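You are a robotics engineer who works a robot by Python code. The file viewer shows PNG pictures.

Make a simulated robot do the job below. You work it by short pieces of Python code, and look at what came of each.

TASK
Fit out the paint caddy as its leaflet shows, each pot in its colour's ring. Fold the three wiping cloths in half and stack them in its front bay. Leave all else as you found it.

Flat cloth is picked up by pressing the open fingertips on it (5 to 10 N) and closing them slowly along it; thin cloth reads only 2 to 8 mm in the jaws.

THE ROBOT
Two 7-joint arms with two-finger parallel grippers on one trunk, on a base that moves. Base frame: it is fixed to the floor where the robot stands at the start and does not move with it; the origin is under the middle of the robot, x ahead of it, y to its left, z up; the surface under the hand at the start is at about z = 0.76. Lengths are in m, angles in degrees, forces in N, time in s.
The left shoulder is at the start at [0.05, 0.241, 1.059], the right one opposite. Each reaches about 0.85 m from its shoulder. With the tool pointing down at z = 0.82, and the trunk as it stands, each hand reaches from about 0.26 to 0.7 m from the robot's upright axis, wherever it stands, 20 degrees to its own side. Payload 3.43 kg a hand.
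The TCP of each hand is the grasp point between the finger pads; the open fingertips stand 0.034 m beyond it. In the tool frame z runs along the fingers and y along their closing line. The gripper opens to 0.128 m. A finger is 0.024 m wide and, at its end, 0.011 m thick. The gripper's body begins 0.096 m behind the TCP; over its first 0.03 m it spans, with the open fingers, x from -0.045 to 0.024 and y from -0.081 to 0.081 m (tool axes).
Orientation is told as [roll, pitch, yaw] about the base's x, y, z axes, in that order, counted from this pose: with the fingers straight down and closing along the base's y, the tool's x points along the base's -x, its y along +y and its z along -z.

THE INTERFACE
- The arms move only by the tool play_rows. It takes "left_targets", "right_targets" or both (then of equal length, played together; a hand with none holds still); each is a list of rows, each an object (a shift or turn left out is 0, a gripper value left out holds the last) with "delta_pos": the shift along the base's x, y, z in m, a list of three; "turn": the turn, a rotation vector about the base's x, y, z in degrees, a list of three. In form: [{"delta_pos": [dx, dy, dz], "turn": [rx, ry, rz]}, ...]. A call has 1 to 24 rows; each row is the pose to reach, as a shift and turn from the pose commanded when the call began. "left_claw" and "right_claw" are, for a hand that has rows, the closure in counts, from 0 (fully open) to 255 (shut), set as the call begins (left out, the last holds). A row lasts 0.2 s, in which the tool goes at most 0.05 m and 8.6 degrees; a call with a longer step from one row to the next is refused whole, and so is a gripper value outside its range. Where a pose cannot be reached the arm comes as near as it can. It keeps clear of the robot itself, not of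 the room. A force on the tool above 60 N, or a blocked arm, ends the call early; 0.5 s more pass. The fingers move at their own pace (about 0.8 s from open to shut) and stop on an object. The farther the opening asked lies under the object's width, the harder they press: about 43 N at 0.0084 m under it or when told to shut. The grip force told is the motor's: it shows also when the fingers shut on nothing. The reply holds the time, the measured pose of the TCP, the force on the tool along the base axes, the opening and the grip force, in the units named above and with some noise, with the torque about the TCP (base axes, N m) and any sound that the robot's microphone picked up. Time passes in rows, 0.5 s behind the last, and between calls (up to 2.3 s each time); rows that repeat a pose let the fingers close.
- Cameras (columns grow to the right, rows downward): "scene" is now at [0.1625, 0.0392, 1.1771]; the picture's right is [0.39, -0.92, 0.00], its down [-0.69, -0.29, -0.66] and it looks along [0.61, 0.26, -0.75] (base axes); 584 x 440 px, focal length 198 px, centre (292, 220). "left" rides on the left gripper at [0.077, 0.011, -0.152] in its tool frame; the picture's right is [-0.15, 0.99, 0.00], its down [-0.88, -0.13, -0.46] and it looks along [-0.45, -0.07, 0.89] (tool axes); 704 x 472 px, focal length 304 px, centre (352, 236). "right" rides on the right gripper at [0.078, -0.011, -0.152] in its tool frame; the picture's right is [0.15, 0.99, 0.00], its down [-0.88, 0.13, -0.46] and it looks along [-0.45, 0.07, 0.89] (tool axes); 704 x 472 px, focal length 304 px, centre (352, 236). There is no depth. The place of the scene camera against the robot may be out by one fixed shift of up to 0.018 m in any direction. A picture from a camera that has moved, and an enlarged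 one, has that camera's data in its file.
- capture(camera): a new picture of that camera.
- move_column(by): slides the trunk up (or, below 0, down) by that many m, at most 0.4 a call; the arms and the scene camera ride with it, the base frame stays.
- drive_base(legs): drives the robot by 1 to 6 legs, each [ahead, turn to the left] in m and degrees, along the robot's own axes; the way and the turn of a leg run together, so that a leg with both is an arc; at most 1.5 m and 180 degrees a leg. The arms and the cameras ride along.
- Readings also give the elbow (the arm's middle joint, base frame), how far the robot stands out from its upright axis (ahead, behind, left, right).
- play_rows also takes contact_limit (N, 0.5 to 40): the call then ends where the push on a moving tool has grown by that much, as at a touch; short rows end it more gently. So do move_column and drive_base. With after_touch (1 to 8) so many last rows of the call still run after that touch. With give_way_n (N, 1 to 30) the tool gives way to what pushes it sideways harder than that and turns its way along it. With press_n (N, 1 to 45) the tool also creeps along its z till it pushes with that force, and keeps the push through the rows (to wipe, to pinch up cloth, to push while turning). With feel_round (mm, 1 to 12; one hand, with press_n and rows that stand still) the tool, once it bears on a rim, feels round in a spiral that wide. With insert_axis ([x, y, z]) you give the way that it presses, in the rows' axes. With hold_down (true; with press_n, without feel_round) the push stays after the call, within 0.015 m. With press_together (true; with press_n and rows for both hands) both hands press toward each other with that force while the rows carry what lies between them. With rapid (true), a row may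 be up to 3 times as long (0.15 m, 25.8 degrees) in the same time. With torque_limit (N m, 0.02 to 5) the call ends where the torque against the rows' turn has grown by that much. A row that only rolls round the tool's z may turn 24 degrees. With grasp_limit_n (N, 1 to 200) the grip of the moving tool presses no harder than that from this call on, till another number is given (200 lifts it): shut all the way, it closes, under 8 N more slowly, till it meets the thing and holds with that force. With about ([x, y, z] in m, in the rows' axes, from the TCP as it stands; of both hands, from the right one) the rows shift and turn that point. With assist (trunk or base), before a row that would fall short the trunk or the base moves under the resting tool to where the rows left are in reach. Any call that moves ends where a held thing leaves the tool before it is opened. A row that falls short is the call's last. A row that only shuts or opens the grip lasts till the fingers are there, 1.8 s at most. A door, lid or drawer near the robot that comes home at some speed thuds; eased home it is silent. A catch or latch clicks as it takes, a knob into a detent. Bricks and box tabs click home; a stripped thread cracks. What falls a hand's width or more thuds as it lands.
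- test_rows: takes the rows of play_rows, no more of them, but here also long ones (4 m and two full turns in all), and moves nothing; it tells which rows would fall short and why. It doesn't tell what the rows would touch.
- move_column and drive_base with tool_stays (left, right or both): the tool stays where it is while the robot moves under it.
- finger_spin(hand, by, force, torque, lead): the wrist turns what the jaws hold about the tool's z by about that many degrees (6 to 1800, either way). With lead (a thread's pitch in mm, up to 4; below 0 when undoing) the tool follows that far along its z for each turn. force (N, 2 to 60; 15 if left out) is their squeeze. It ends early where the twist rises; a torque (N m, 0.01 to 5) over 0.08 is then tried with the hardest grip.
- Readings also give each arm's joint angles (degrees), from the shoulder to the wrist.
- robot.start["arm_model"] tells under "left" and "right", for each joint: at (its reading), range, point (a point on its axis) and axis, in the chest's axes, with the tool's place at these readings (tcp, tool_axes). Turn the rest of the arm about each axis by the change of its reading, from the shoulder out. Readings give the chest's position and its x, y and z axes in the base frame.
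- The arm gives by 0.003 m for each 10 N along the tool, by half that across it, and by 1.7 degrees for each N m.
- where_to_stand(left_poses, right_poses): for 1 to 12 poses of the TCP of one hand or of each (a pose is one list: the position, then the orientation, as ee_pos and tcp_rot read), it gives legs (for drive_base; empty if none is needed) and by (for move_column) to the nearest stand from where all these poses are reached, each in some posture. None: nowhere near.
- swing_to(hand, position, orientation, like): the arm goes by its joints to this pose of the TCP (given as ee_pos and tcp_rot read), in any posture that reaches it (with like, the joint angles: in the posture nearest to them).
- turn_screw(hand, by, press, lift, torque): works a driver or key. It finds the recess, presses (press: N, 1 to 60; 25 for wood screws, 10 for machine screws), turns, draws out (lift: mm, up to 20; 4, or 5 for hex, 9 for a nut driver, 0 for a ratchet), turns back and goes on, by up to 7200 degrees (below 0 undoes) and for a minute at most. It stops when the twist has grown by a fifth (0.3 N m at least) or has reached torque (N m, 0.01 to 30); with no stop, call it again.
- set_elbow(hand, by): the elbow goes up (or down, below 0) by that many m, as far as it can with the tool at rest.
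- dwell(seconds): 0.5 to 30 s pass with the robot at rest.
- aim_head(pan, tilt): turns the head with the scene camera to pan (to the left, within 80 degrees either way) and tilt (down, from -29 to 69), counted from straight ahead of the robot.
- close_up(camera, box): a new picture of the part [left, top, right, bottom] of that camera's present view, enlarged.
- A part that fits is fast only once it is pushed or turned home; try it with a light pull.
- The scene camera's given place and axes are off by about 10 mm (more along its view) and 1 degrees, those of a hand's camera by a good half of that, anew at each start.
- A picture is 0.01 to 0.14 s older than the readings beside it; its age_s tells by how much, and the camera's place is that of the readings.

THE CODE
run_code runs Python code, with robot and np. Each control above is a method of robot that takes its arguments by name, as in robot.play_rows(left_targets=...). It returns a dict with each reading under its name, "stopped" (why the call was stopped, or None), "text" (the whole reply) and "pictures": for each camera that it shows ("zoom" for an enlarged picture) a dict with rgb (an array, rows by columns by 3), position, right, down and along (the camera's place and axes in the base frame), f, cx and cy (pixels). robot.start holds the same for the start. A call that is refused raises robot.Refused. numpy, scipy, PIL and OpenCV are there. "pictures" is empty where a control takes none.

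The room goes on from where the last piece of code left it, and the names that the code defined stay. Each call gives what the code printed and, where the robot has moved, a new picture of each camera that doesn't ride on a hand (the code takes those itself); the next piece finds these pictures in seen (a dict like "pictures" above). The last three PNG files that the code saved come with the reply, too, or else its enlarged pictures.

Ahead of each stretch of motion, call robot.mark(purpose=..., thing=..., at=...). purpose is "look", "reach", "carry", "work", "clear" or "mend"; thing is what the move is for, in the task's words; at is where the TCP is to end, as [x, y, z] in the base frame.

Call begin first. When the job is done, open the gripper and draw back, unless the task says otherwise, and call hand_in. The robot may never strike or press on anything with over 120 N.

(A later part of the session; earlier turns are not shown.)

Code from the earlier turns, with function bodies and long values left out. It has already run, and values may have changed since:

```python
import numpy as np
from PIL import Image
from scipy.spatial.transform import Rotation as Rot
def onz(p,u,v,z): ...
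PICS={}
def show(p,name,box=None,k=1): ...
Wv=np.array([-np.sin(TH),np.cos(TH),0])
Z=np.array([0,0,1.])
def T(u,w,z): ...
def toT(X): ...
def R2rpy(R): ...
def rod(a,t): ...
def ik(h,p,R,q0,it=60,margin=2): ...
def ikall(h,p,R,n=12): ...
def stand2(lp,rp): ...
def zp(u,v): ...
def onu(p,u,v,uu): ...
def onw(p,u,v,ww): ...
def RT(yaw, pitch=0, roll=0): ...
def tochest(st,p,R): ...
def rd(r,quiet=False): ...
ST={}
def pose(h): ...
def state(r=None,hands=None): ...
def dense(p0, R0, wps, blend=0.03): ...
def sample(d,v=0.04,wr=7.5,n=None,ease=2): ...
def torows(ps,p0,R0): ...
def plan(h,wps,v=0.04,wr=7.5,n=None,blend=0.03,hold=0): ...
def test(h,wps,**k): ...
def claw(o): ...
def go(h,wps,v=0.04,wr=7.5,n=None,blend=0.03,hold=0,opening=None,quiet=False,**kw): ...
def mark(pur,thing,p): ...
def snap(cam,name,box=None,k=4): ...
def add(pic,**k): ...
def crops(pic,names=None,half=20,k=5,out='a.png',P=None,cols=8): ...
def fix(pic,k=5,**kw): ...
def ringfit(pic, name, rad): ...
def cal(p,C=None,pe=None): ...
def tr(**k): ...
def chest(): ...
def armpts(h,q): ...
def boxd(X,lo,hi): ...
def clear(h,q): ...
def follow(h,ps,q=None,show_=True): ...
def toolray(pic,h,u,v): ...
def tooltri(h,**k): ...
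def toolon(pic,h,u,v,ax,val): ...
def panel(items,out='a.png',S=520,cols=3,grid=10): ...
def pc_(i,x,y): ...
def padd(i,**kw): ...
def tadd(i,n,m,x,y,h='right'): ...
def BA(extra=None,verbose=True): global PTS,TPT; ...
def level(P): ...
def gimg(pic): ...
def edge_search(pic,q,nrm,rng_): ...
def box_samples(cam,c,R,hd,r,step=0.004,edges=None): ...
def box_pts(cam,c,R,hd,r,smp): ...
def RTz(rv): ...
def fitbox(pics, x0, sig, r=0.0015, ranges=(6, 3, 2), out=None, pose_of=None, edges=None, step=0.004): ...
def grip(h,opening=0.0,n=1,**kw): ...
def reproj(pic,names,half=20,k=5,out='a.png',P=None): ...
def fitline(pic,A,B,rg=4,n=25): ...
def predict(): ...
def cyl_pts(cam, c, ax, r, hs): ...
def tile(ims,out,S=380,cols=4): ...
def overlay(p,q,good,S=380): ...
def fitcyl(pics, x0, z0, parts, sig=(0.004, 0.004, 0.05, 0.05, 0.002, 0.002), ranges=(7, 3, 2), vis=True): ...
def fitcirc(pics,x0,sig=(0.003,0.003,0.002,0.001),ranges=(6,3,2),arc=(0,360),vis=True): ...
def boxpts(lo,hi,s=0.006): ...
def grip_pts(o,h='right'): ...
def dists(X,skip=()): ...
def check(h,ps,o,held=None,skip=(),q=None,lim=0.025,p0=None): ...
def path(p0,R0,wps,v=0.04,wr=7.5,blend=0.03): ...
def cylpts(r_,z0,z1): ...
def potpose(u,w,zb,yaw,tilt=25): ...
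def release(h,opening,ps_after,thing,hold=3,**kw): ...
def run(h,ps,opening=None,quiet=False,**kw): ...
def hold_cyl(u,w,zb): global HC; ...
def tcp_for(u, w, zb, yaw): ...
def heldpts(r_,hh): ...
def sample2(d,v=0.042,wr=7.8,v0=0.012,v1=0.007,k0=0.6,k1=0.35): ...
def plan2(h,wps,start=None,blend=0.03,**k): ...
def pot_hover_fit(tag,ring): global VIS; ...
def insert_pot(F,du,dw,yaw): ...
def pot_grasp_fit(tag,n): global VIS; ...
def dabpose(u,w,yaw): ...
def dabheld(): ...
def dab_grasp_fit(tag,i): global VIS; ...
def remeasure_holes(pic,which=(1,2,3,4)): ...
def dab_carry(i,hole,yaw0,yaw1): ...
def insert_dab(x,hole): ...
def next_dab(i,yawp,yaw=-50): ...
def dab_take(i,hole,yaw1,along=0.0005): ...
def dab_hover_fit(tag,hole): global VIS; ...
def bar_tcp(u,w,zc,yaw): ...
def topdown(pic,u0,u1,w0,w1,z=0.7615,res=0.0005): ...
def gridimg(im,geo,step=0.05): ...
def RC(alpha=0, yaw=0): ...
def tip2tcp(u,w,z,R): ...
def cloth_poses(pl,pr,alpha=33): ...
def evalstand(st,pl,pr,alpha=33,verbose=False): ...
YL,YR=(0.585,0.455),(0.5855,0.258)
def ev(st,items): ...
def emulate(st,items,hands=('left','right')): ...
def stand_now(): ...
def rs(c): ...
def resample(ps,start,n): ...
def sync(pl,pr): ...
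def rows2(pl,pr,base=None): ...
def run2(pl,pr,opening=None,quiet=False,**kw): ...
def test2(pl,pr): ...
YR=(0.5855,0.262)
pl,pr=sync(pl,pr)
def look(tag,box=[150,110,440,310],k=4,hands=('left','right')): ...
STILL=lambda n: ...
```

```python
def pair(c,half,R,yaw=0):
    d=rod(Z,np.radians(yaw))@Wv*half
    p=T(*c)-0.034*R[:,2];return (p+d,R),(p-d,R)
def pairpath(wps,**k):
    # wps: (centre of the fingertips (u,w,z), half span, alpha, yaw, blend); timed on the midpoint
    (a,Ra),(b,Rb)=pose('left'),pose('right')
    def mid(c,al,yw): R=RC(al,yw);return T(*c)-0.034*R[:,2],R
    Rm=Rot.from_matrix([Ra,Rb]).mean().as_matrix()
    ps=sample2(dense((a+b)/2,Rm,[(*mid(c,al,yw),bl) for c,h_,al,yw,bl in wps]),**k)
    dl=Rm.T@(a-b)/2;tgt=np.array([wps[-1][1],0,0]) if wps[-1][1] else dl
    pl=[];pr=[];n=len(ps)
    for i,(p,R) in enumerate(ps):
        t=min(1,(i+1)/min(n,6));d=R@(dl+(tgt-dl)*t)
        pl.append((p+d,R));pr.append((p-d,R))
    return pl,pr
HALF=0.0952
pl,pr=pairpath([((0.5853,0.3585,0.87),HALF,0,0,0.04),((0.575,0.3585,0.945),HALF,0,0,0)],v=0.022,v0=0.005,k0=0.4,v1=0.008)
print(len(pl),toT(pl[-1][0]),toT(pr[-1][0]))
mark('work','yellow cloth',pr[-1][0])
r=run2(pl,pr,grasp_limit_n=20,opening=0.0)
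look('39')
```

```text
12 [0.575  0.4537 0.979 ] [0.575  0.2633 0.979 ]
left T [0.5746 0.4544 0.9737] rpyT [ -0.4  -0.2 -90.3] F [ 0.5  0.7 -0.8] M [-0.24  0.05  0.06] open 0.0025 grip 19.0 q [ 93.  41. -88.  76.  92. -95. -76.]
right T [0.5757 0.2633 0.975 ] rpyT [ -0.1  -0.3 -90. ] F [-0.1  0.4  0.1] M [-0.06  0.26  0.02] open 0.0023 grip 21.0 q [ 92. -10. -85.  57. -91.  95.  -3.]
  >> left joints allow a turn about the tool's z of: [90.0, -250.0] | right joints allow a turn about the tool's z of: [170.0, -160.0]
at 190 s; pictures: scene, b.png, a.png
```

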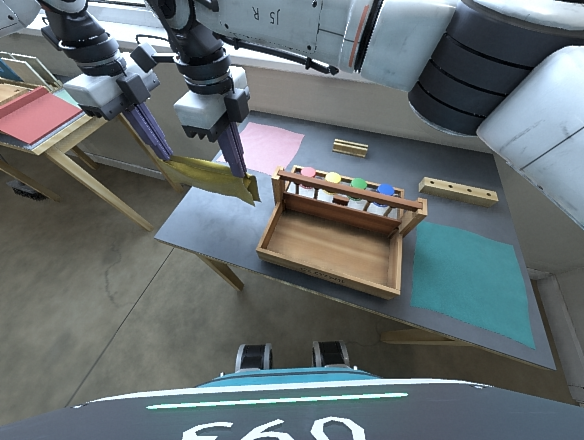

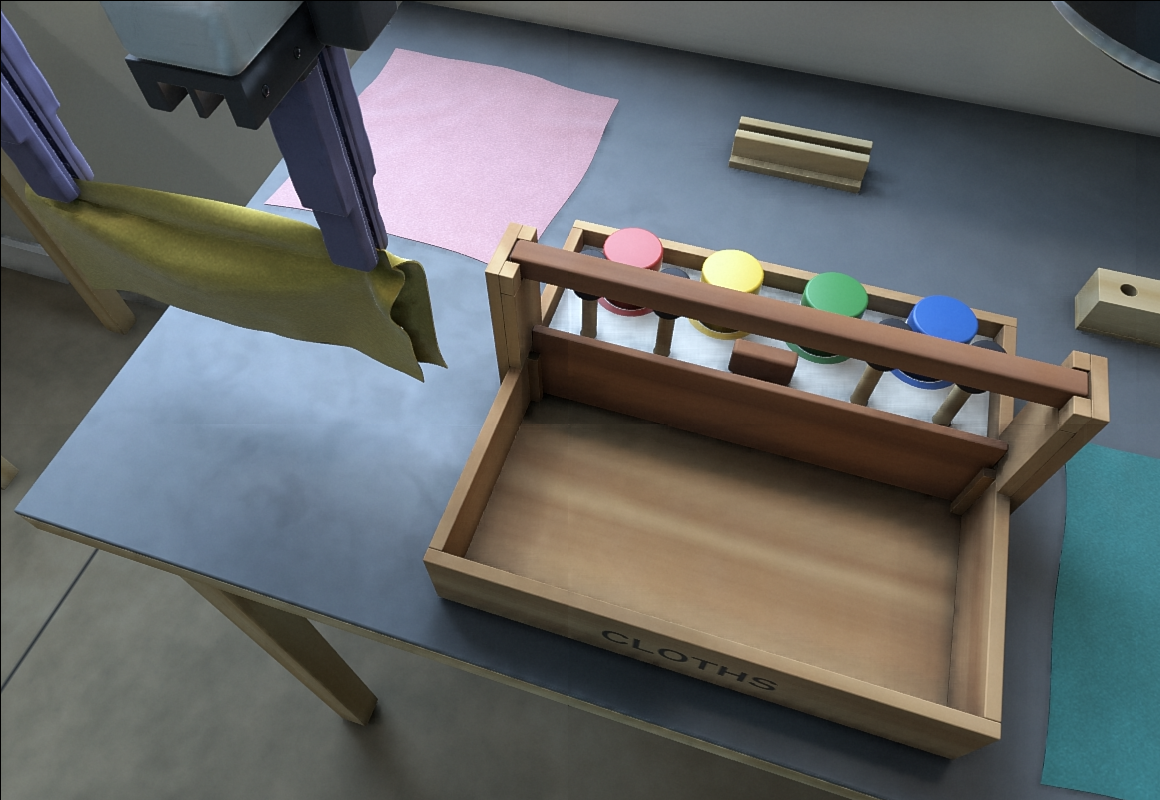

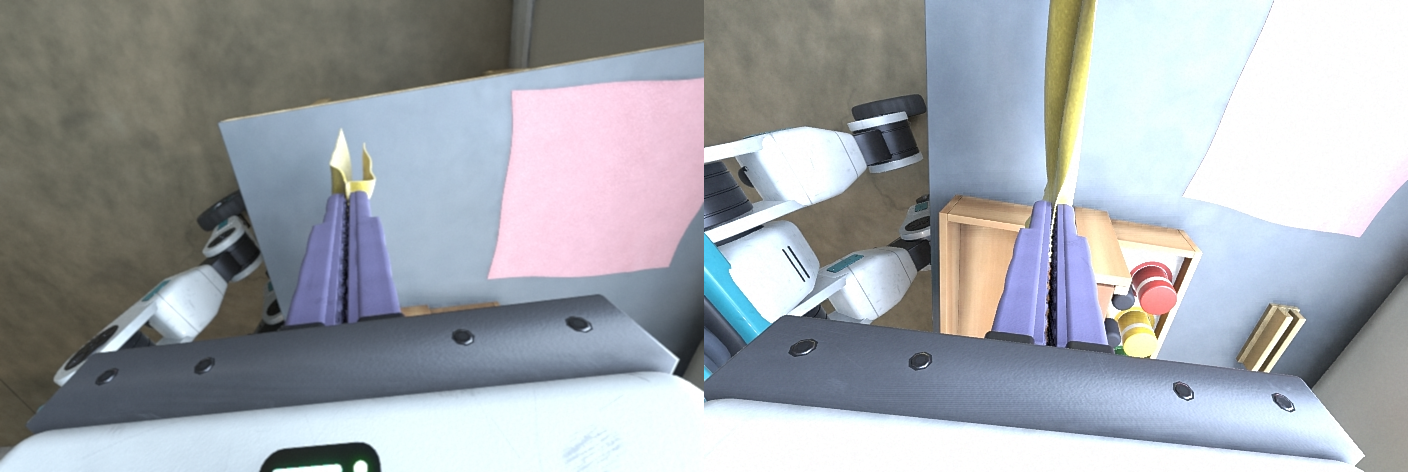

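```python
c=cal(PICS['m39']);cl=cal(PICS['L39'])
for uv in[(423,381),(447,366),(350,347),(170,310)]:
    print(uv,[toT(onw(c,*uv,w_)).round(3) for w_ in (0.226,0.234)],[toT(onu(c,*uv,u_)).round(3) for u_ in (0.565,)])
for uv in[(341,128),(364,142)]: print(uv,[toT(onw(cl,*uv,w_)).round(3) for w_ in (0.478,0.485)])
z=snap('scene','m39z',[220,155,275,215],6);z2=snap('left','L39z',[300,110,410,220],6)
W=Image.new('RGB',(1330,660));W.paste(Image.fromarray(z['rgb']).resize((605,660),Image.BICUBIC),(0,0));W.paste(Image.fromarray(z2['rgb']),(620,0));W.save('a.png')
```

```text
(423, 381) [array([0.545, 0.226, 0.874]), array([0.556, 0.234, 0.855])] [array([0.565, 0.24 , 0.84 ])]
(447, 366) [array([0.574, 0.226, 0.85 ]), array([0.587, 0.234, 0.831])] [array([0.565, 0.22 , 0.865])]
(350, 347) [array([0.496, 0.226, 0.966]), array([0.505, 0.234, 0.952])] [array([0.565, 0.288, 0.858])]
(170, 310) [array([0.426, 0.226, 1.07 ]), array([0.431, 0.234, 1.061])] [array([0.565, 0.426, 0.846])]
(341, 128) [array([0.564, 0.478, 0.731]), array([0.567, 0.485, 0.784])]
(364, 142) [array([0.59 , 0.478, 0.844]), array([0.59 , 0.485, 0.882])]
at 190 s; pictures: a.png
```

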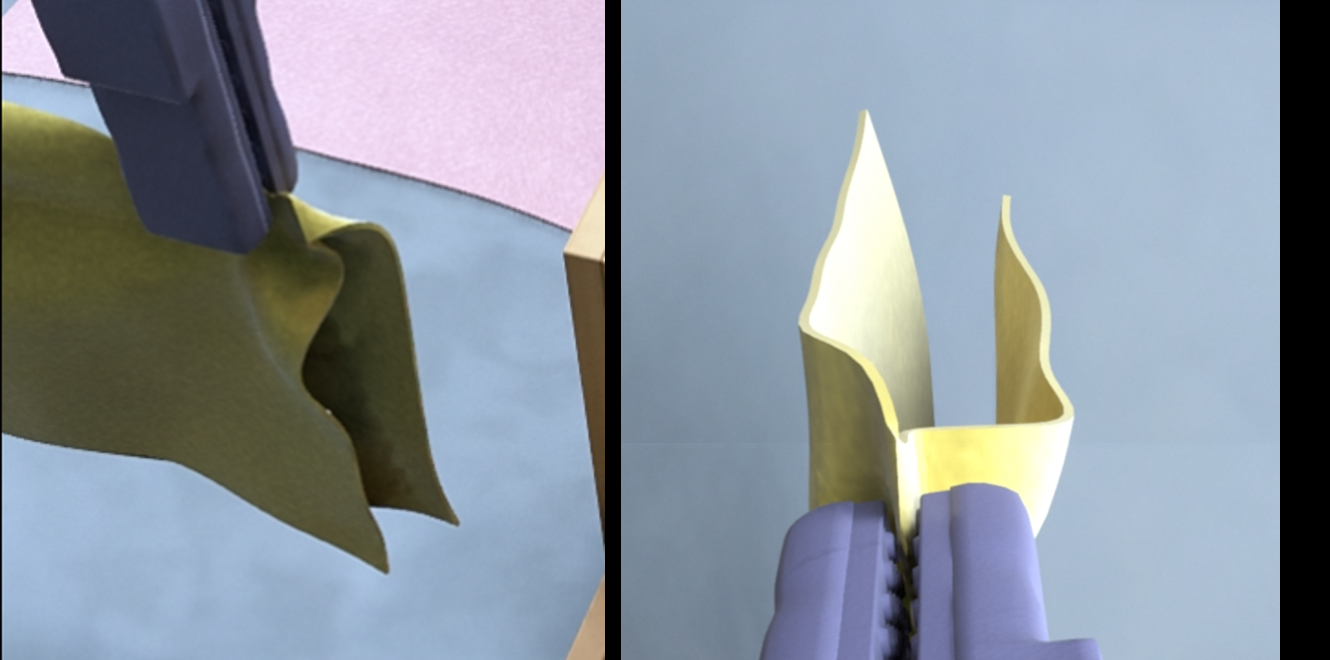

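```python
def prerot(c,deg):
    s=stand_now();d=np.array(c[:2])-s[:2];a=np.radians(deg)
    return (s[0]+d[0]*np.cos(a)-d[1]*np.sin(a),s[1]+d[0]*np.sin(a)+d[1]*np.cos(a),c[2])
dturn=stand_now()[2]-3
cO=prerot((0.56,0.034,0.948),dturn);print(cO,dturn)
pl,pr=pairpath([(cO,HALF,14,dturn,0)],v=0.03,v0=0.008,k0=0.4,v1=0.008)
check('left',pl,0.003);check('right',pr,0.003);test2(pl,pr)
```

```text
(np.float64(0.5342259063436253), np.float64(0.15173602313163986), 0.948) 16.8768
11 rows; end q [ 95.  35. -88. 122.  82. -91.  -7.] j7 -72.0 -7.0 near: {}
11 rows; end q [ 94.  31. -86. 122. -98.  94.   3.] j7 -2.0 4.0 near: {}
every row is in reach
at 190 s; pictures: scene
```

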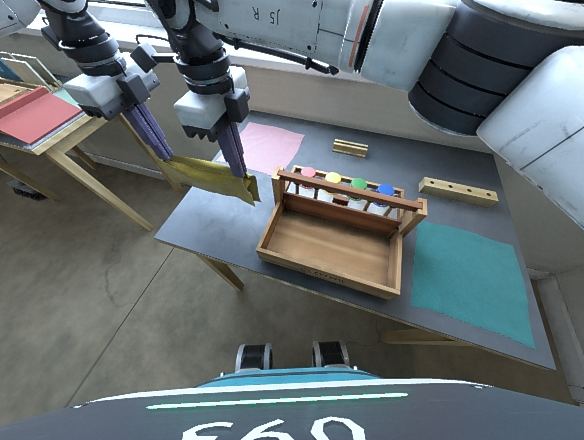

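```python
mark('carry','yellow cloth',tip2tcp(0.513,0.034-HALF,0.793,RC(33)))
r=run2(pl,pr)
r=rd(robot.drive_base(legs=[[0,-float(dturn)]]));print(stand_now())
look('40',box=[170,130,430,320])
```

```text
left T [0.4986 0.2402 0.9807] rpyT [ 14.    0.1 -73. ] F [ 0.7  0.9 -0.2] M [-0.21  0.15  0.01] open 0.0025 grip 19.6 q [ 96.  35. -89. 122.  83. -90.  -6.]
right T [0.5537 0.0579 0.9808] rpyT [ 13.9   0.1 -73. ] F [1.2 1.3 0.7] M [-0.09  0.47  0.01] open 0.0023 grip 20.1 q [ 94.  31. -86. 122. -98.  94.   3.]
  >> left joints allow a turn about the tool's z of: [160.0, -180.0] | right joints allow a turn about the tool's z of: [170.0, -170.0]
left T [0.5513 0.1312 0.9805] rpyT [ 14.   -0.1 -89.6] F [0.9 0.3 0.4] M [-0.12  0.08  0.06] open 0.0025 grip 19.4 q [ 96.  35. -89. 122.  83. -90.  -6.]
right T [ 0.5515 -0.0597  0.9806] rpyT [ 13.9   0.1 -89.6] F [1.8 2.2 1. ] M [-0.44  0.55 -0.01] open 0.0023 grip 20.3 q [ 94.  31. -86. 122. -98.  94.   3.]
[0.1503 0.0063 3.2338 1.1709]
at 195 s; pictures: scene, b.png, a.png
```

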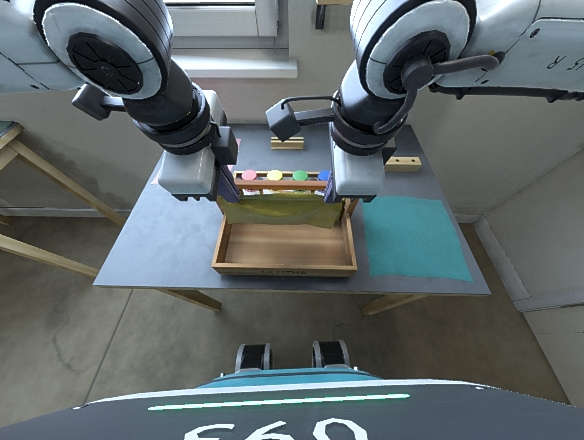

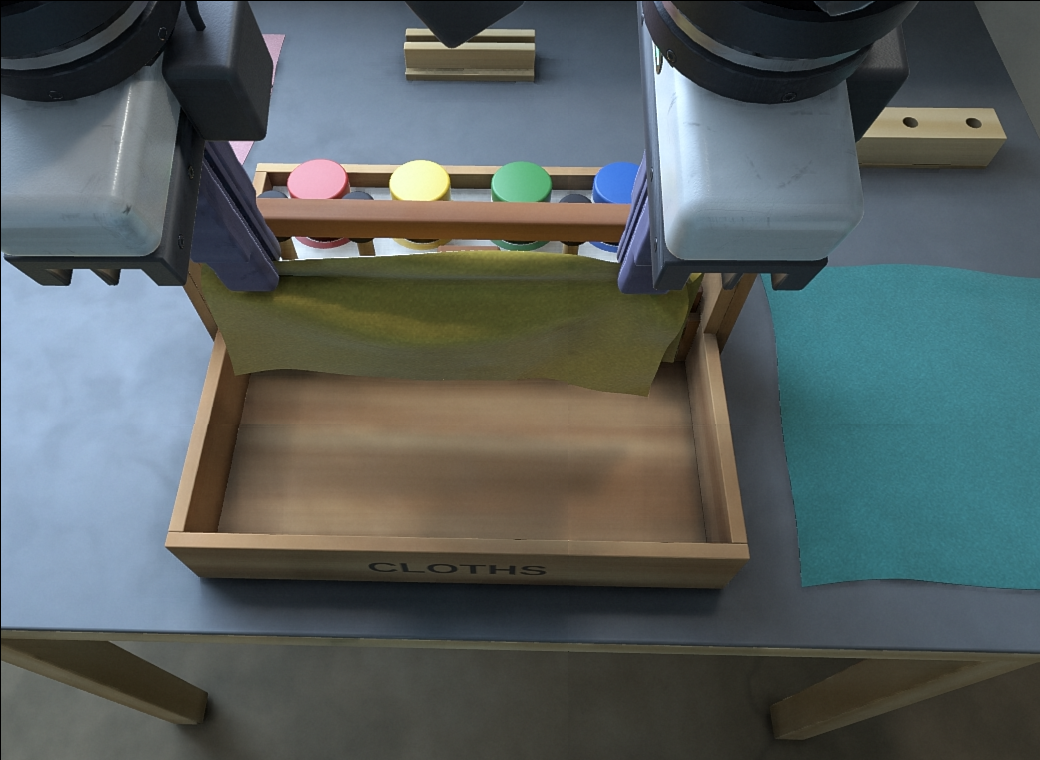

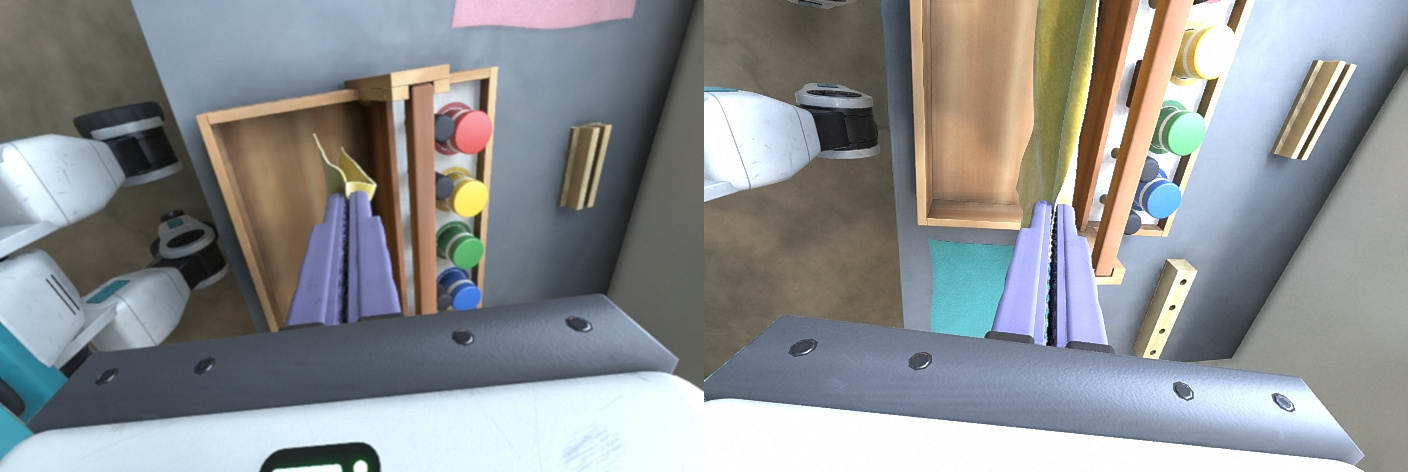

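```python
print('near-left corner',tr(m40=(235,375),L40=(314,133)))
c=cal(PICS['m40'])
print([toT(onu(c,*uv,0.553)).round(3) for uv in[(235,375),(300,371),(450,380),(550,380),(648,397)]])
print('caddy corners',toT(onz(c,166,546,0.82)),toT(onz(c,749,558,0.82)))
def lay_wps(zf,al=33,ut=0.609,ue=0.512,L=0.105,yaw=-0.4,w=0.034):
    zt=zf+L
    a=[((0.585,w,zt+0.028),HALF,al-4,yaw,0.015),((ut-0.003,w,zt+0.010),HALF,al,yaw,0.006),((ut,w,zt-0.004),HALF,al,yaw,0.006)]
    b=[((ut-0.012,w,zt-0.022),HALF,al,yaw,0.01),((ue+0.012,w,zf+0.031),HALF,al,yaw,0.01),((ue,w,zf+0.025),HALF,al,yaw,0)]
    return a,b
a,b=lay_wps(0.768)
pl,pr=pairpath(a+b,v=0.012,v0=0.008,v1=0.006)
check('left',pl,0.003);check('right',pr,0.003);test2(pl,pr)
check('left',pl[-1:],0.022);
```

```text
near-left corner (array([0.556 , 0.1697, 0.8438]), [[1.0, -0.9], [-0.8, -0.5]])
[array([0.553, 0.169, 0.848]), array([0.553, 0.128, 0.853]), array([0.553, 0.04 , 0.845]), array([ 0.553, -0.02 ,  0.846]), array([ 0.553, -0.082,  0.826])]
caddy corners [0.4566 0.198  0.82  ] [ 0.4545 -0.1309  0.82  ]
19 rows; end q [  74.   32. -114.  137.   25.  -90.   20.] j7 -4.0 20.0 near: {'finger-handle': (0.006, 6), 'finger-front': (0.005, 18)}
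19 rows; end q [  73.   24. -113.  134. -151.   98.   31.] j7 5.0 31.0 near: {'finger-handle': (0.007, 6), 'finger-front': (0.004, 18)}
every row is in reach
1 rows; end q [  76.   32. -116.  137.   26.  -89.   22.] j7 22.0 22.0 near: {'finger-front': (0.0, 0)}
at 195 s; pictures: scene
```

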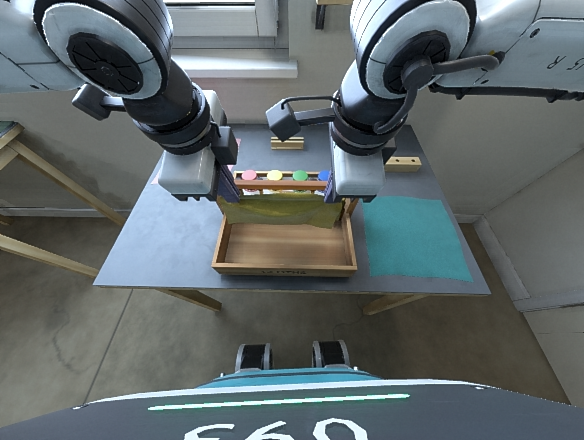

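```python
def lay_wps(zf,al=33,ae=28,ut=0.609,ue=0.514,L=0.105,yaw=-0.4,w=0.034):
    zt=zf+L
    a=[((0.585,w,zt+0.030),HALF,al-4,yaw,0.015),((ut-0.003,w,zt+0.012),HALF,al,yaw,0.006),((ut,w,zt-0.003),HALF,al,yaw,0.006)]
    b=[((ut-0.012,w,zt-0.020),HALF,al,yaw,0.01),((ue+0.012,w,zf+0.031),HALF,ae+1,yaw,0.01),((ue,w,zf+0.025),HALF,ae,yaw,0)]
    return a,b
state()
a,b=lay_wps(0.768)
pl,pr=pairpath(a+b,v=0.0105,wr=4,v0=0.008,v1=0.006)
check('left',pl,0.003);check('right',pr,0.003);test2(pl,pr)
check('left',pl[-1:],0.016);check('right',pr[-1:],0.016)
mark('carry','yellow cloth',pr[-1][0])
r=run2(pl,pr)
look('41',box=[170,130,430,320])
```

```text
left T [0.5513 0.1312 0.9805] rpyT [ 14.   -0.1 -89.6] F [0.9 0.3 0.4] M [-0.12  0.08  0.06] open 0.0025 grip 19.4 q [ 96.  35. -89. 122.  83. -90.  -6.]
right T [ 0.5515 -0.0597  0.9806] rpyT [ 13.9   0.1 -89.6] F [1.8 2.2 1. ] M [-0.44  0.55 -0.01] open 0.0023 grip 20.3 q [ 94.  31. -86. 122. -98.  94.   3.]
21 rows; end q [  76.   33. -111.  135.   34.  -86.   16.] j7 -5.0 16.0 near: {'finger-handle': (0.005, 7), 'finger-front': (0.011, 20)}
21 rows; end q [  75.   26. -110.  133. -144.   93.   27.] j7 5.0 27.0 near: {'finger-handle': (0.006, 7), 'finger-front': (0.01, 20)}
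every row is in reach
1 rows; end q [  77.   33. -112.  135.   34.  -85.   17.] j7 17.0 17.0 near: {'finger-front': (0.004, 0)}
1 rows; end q [  76.   26. -111.  133. -143.   93.   28.] j7 28.0 28.0 near: {'finger-front': (0.003, 0)}
left T [0.4987 0.1287 0.8231] rpyT [ 28.1   0.3 -90.4] F [-0.1  0.9 -1. ] M [-0.1  -0.16  0.11] open 0.0025 grip 19.6 q [  75.   33. -110.  134.   34.  -87.   16.]
right T [ 0.497  -0.0611  0.8228] rpyT [ 28.    0.1 -90.4] F [2.7 1.5 1.6] M [-0.14  0.79 -0.12] open 0.0023 grip 20.5 q [  75.   26. -110.  133. -144.   93.   27.]
  >> left joints allow a turn about the tool's z of: [230.0, -230.0] | right joints allow a turn about the tool's z of: [170.0, -240.0]
at 199 s; pictures: scene, b.png, a.png
```

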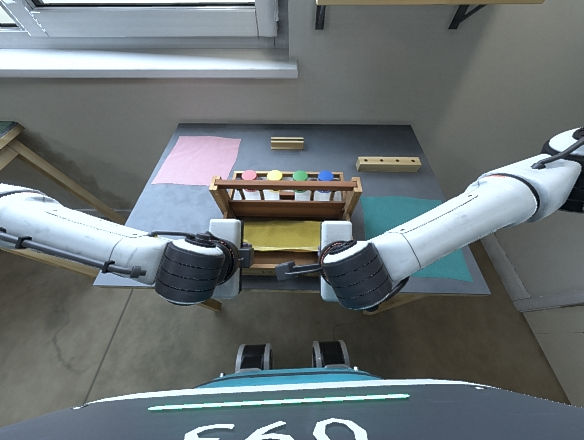

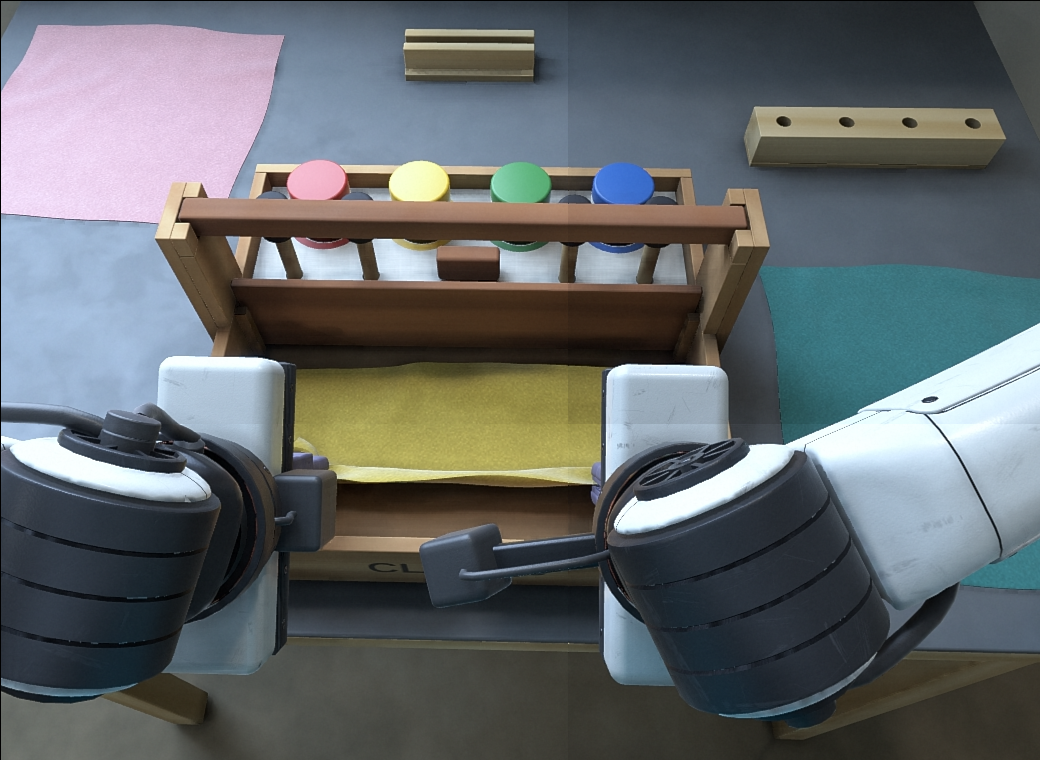

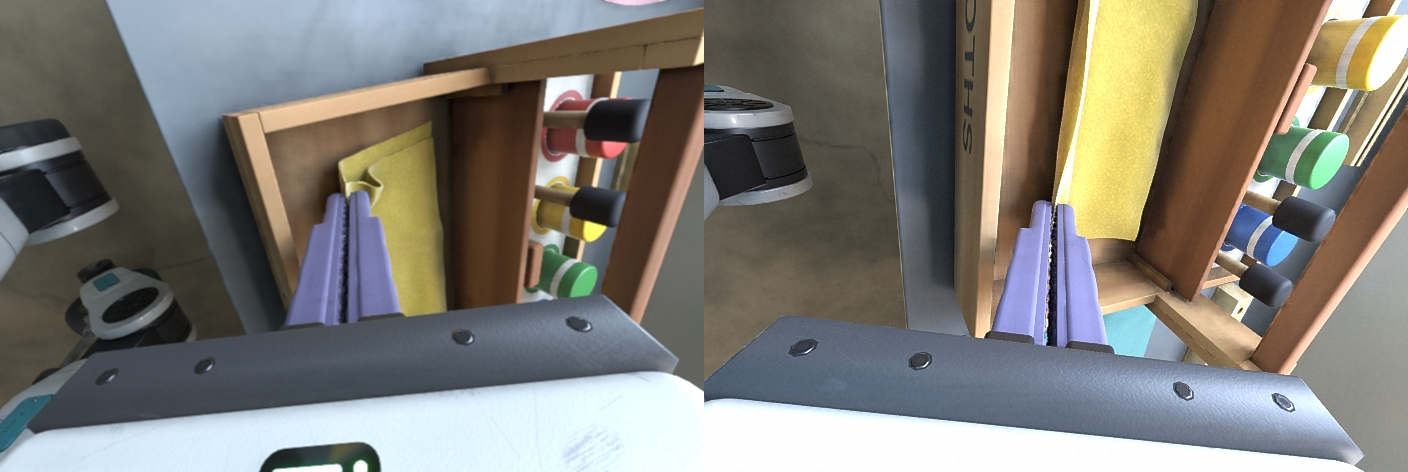

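```python
z2=snap('left','L41z',[310,100,460,230],6);z3=snap('right','R41z',[310,60,500,260],4)
W=Image.new('RGB',(1680,800));W.paste(Image.fromarray(z2['rgb']),(0,0));W.paste(Image.fromarray(z3['rgb']),(915,0));W.save('a.png')
cl=cal(PICS['L41']);c=cal(PICS['m41'])
print('left corners',toT(onz(cl,431,121,0.769)),toT(onz(cl,434,137,0.771)))
print('free edge',[toT(onz(c,*uv,0.771)).round(3) for uv in[(300,369),(430,363),(600,368)]])
print('right corner',toT(onz(cal(PICS['R41']),1138-704,239,0.771)))
```

```text
left corners [0.6069 0.1658 0.769 ] [0.6075 0.1536 0.771 ]
free edge [array([0.603, 0.152, 0.771]), array([0.609, 0.059, 0.771]), array([ 0.607, -0.062,  0.771])]
right corner [ 0.624  -0.1006  0.771 ]
at 199 s; pictures: a.png
```

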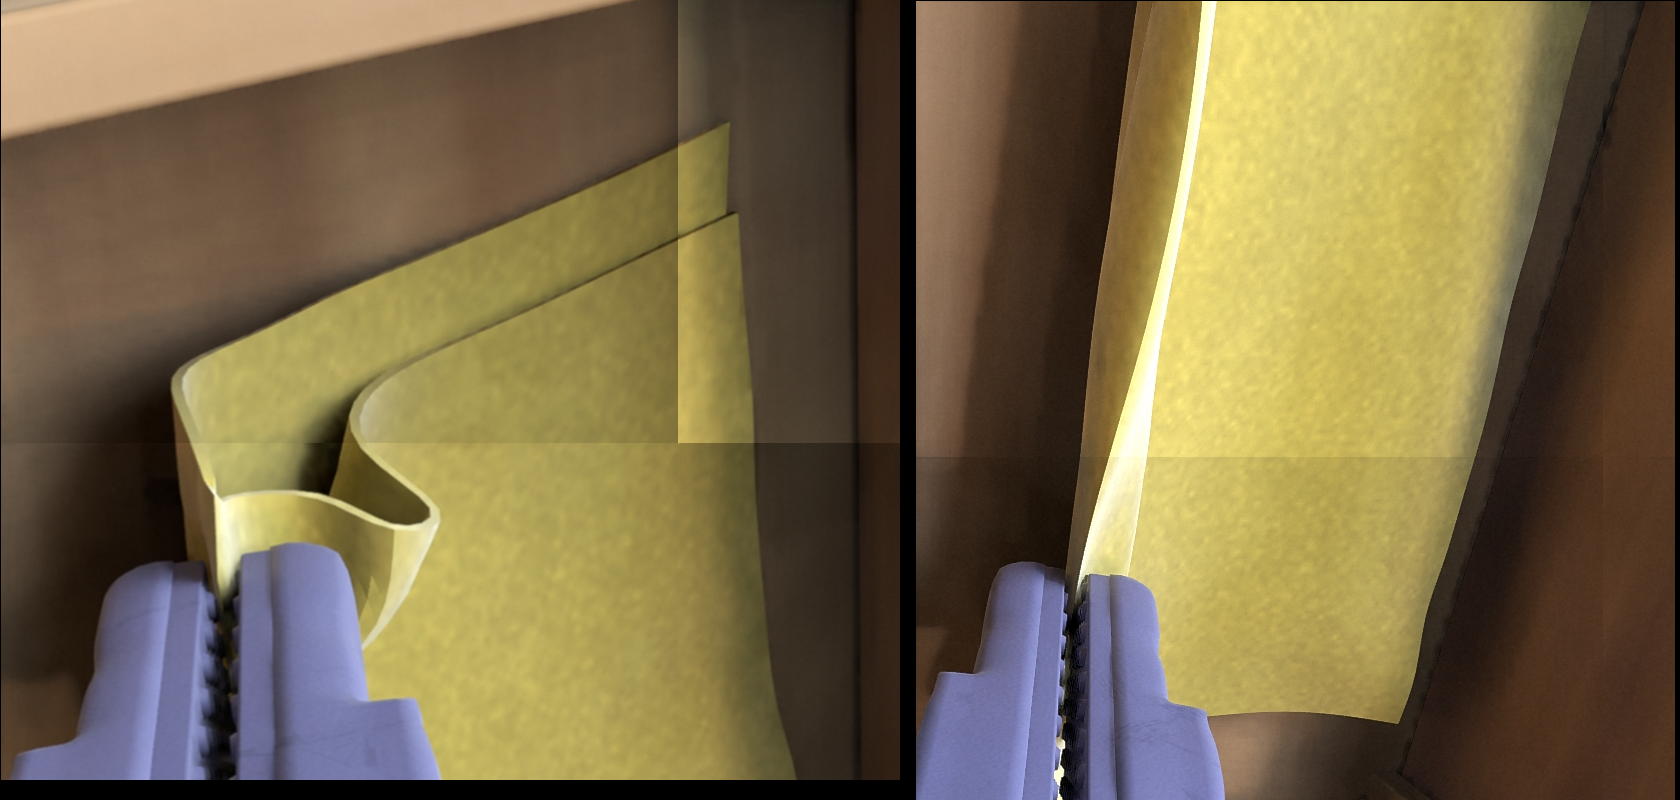

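```python
pl,pr=pairpath([((0.503,0.034,0.787),HALF,18,-0.4,0.005),((0.494,0.034,0.779),HALF,7,-0.4,0)],v=0.006,wr=4,v0=0.005,v1=0.004)
check('left',pl,0.003);check('right',pr,0.003);check('left',pl[-1:],0.013);test2(pl,pr)
mark('carry','yellow cloth',pr[-1][0])
r=run2(pl,pr)
z2=snap('left','L42z',[290,90,470,240],5);z3=snap('right','R42z',[310,60,500,260],4)
W=Image.new('RGB',(1680,800));W.paste(Image.fromarray(z2['rgb']),(0,0));W.paste(Image.fromarray(z3['rgb']),(915,0));W.save('a.png')
```

```text
6 rows; end q [  78.   34. -104.  123.   63.  -79.   -0.] j7 -0.0 14.0 near: {'finger-front': (0.005, 5)}
6 rows; end q [  76.   30. -102.  123. -118.   82.   11.] j7 11.0 25.0 near: {'finger-front': (0.004, 5)}
1 rows; end q [  78.   34. -104.  123.   63.  -78.    0.] j7 0.0 0.0 near: {'finger-front': (0.003, 0)}
every row is in reach
left T [0.4909 0.1293 0.8126] rpyT [  6.7  -0.5 -90.5] F [ 1.1 -0.1 -1.8] M [0.03 0.03 0.18] open 0.0025 grip 18.9 q [  78.   35. -104.  123.   64.  -78.   -0.]
right T [ 0.4899 -0.0616  0.8132] rpyT [  7.    0.1 -90.3] F [-0.3  1.4  1. ] M [-0.16  0.11  0.03] open 0.0023 grip 20.4 q [  76.   30. -102.  123. -118.   83.   10.]
  >> left joints allow a turn about the tool's z of: [190.0, -200.0] | right joints allow a turn about the tool's z of: [190.0, -200.0]
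at 201 s; pictures: scene, a.png
```

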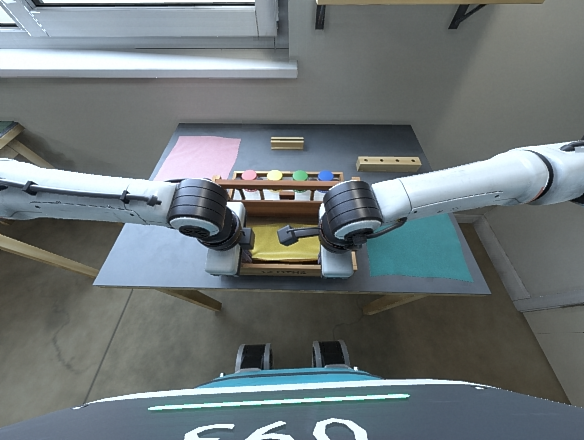

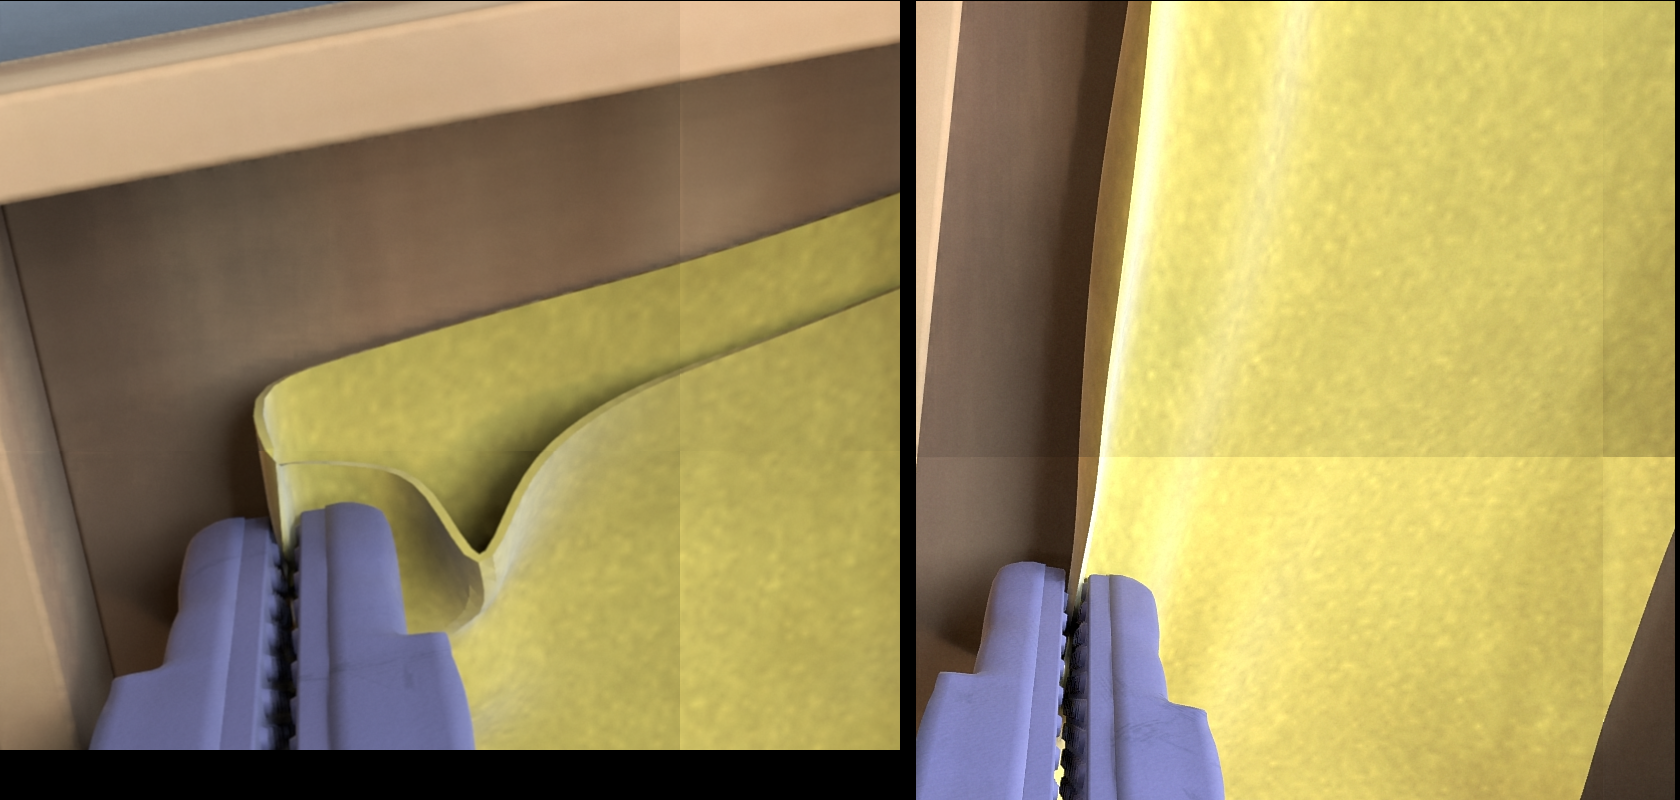

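```python
def release2(opening,c,thing,al=0,hold=4):
    pl,pr=pairpath([((c[0],c[1],c[2]),0,al,-0.4,0)],v=0.03,v0=0.006,k0=0.6,v1=0.015)
    mark('clear',thing,pr[-1][0])
    return run2([pose('left')]*hold+pl,[pose('right')]*hold+pr,opening=opening)
r=release2(0.014,(0.505,0.034,0.90),'yellow cloth',al=3)
look('43',box=[200,160,380,290],k=6)
```

```text
left T [0.5032 0.1291 0.9345] rpyT [  3.2   0.5 -90.3] F [ 0.7  0.9 -0.1] M [-0.09  0.06  0.09] open 0.0144 grip 0.1 q [ 92.  35. -92. 123.  87. -88.  -5.]
right T [ 0.5024 -0.0613  0.9341] rpyT [  2.9  -0.2 -90.2] F [ 0.8  0.9 -1.5] M [-0.32  0.16 -0.09] open 0.0143 grip 0.1 q [ 88.  31. -88. 123. -94.  92.   5.]
  >> left joints allow a turn about the tool's z of: [160.0, -180.0] | right joints allow a turn about the tool's z of: [170.0, -170.0]
at 204 s; pictures: scene, b.png, a.png
```

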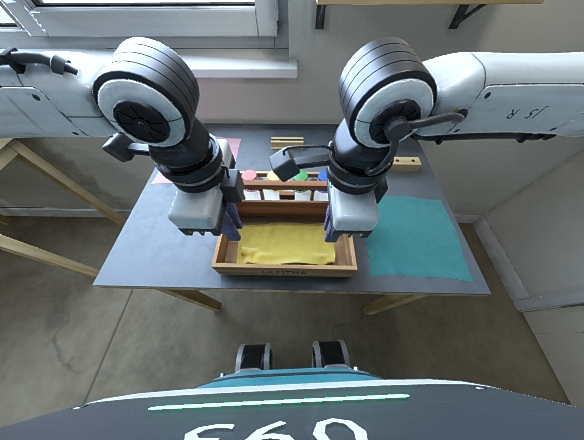

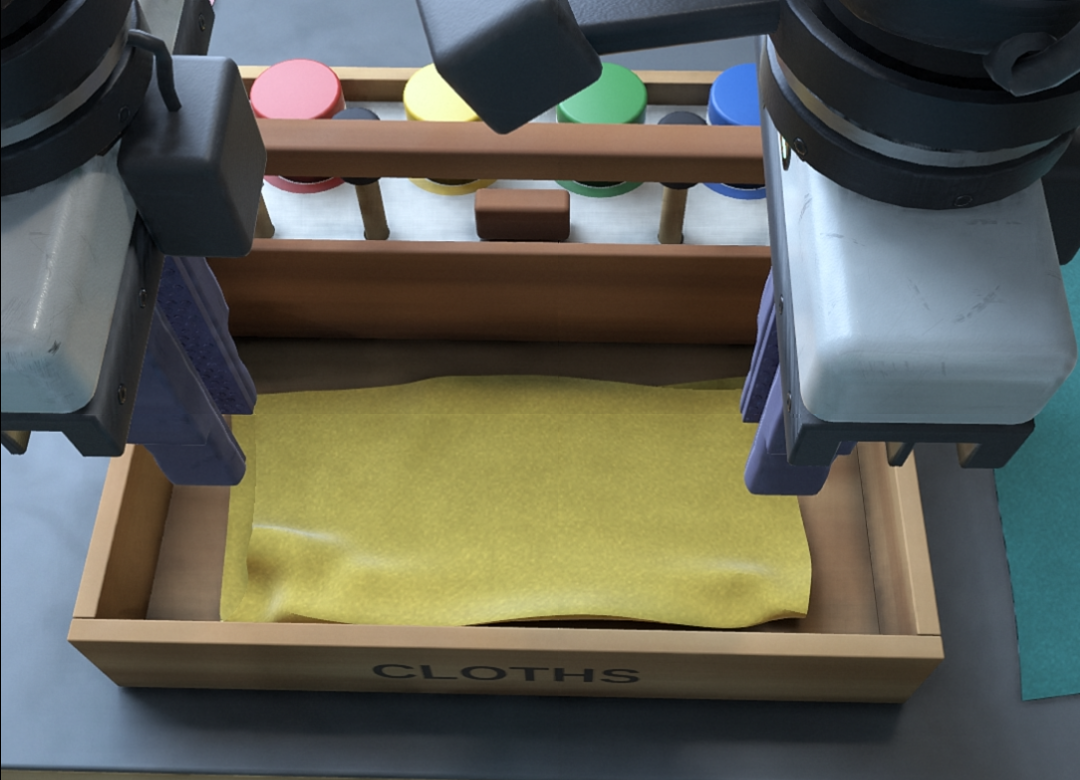

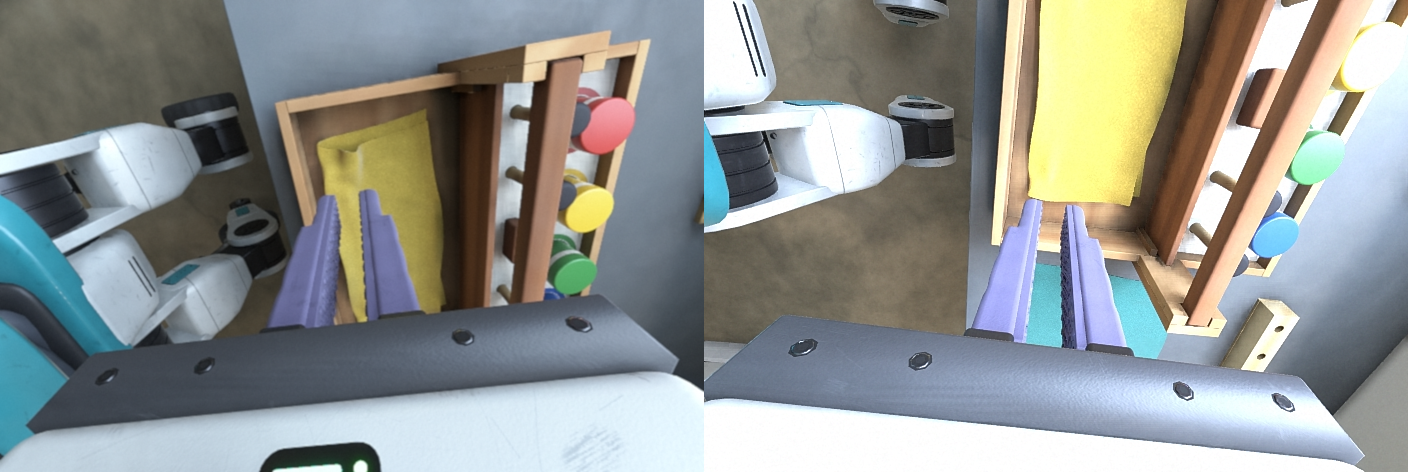

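```python
z2=snap('left','L43z',[290,90,470,240],5)
a,ga=topdown('m43',0.44,0.65,-0.14,0.21,z=0.772,res=0.0004)
W=Image.new('RGB',(1790,750));W.paste(Image.fromarray(z2['rgb']),(0,0));W.paste(gridimg(a,ga),(910,0));W.save('a.png')
print('wave top',tr(m43=(253,527),L43=(359,147)))
b,gb=topdown('m41',0.40,0.76,-0.49,-0.13,res=0.0007)
print(stand_now())
ev((0.1503,0.0063,-17,1.171),cloth_poses((0.5855,-0.219),(0.5745,-0.413))[:2])
```

```text
wave top (array([0.522 , 0.1462, 0.7784]), [[1.7, -1.9], [-0.9, -0.6]])
[0.1503 0.0059 3.2103 1.171 ]
pinch | left e=0.000 d=0.561 wr=[ 0.48 -0.09 -0.14] q=[ 76.  -9. -96.  54.  80. -79.  -7.] | right e=0.000 d=0.500 wr=[ 0.53 -0.28 -0.14] q=[ 77.  42. -95.  78. -97.  74. -70.]
lift | left e=0.000 d=0.534 wr=[ 0.46 -0.09  0.05] q=[ 93.  -7. -85.  66.  91. -96.  -0.] | right e=0.000 d=0.464 wr=[ 0.51 -0.28  0.05] q=[ 95.  49. -89.  89. -87.  95. -67.]
at 204 s; pictures: a.png
```

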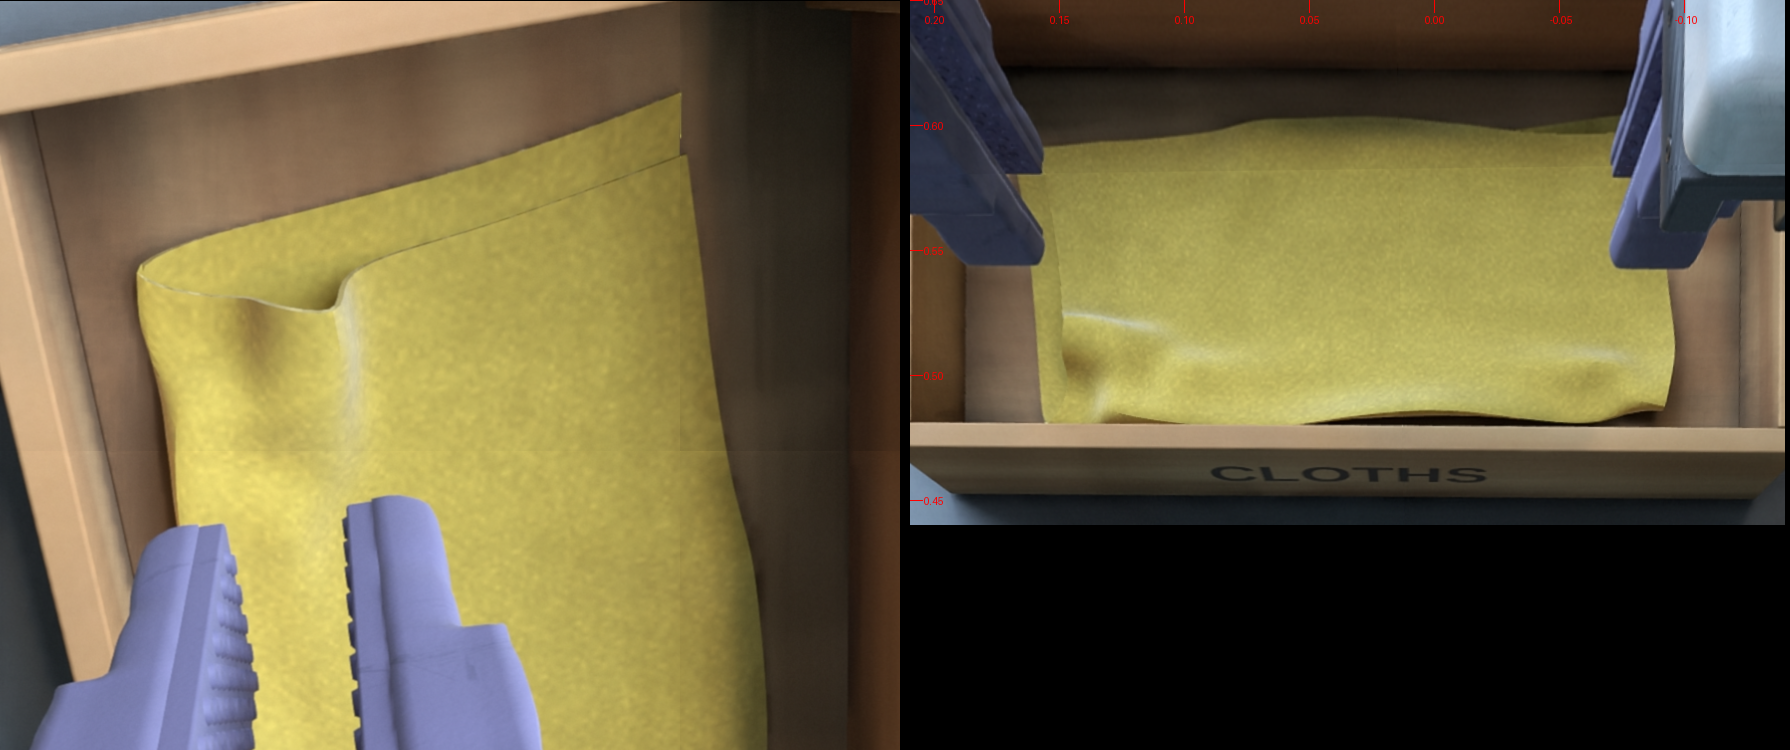

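```python
TL,TR_=(0.5853,-0.219),(0.5747,-0.412)
mark('reach','teal cloth',T(*TR_,0.795))
r=rd(robot.drive_base(legs=[[0,-20]]));print(stand_now())
yT=-3.1;cT=((TL[0]+TR_[0])/2,(TL[1]+TR_[1])/2);hT=np.hypot(TL[0]-TR_[0],TL[1]-TR_[1])/2
pl,pr=pairpath([((0.535,-0.27,0.885),hT,0,-6,0.05),((*cT,0.82),hT,0,yT,0.025),((*cT,0.7655),hT,0,yT,0)])
print(toT(pl[-1][0]),toT(pr[-1][0]))
check('left',pl,0.046,lim=0.035);check('right',pr,0.046,lim=0.035);test2(pl,pr)
m=snap('scene','m44',[200,130,440,310],5)
b,gb=topdown('m44',0.40,0.76,-0.49,-0.13,res=0.0005);gridimg(b,gb).save('a.png')
```

```text
left T [0.524  0.0003 0.9341] rpyT [   3.3    0.5 -110.4] F [ 0.8  0.6 -0.3] M [-0.08  0.04  0.13] open 0.0144 grip 0.1 q [ 92.  35. -92. 123.  87. -88.  -5.]
right T [ 0.4575 -0.1787  0.9338] rpyT [   2.9   -0.3 -110.9] F [0.2 1.4 0.8] M [-0.17  0.2  -0.16] open 0.0143 grip 0.1 q [ 88.  31. -88. 123. -94.  92.   6.]
[  0.1503   0.0059 -16.9094   1.171 ]
[ 0.5852 -0.219   0.7995] [ 0.5748 -0.412   0.7995]
12 rows; end q [ 77.  -9. -98.  55.  83. -78. -10.] j7 -10.0 1.0 near: {'finger-rpost': (0.027, 4)}
12 rows; end q [ 76.  43. -92.  79. -98.  76. -67.] j7 -67.0 1.0 near: {}
every row is in reach
at 206 s; pictures: scene, a.png
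```

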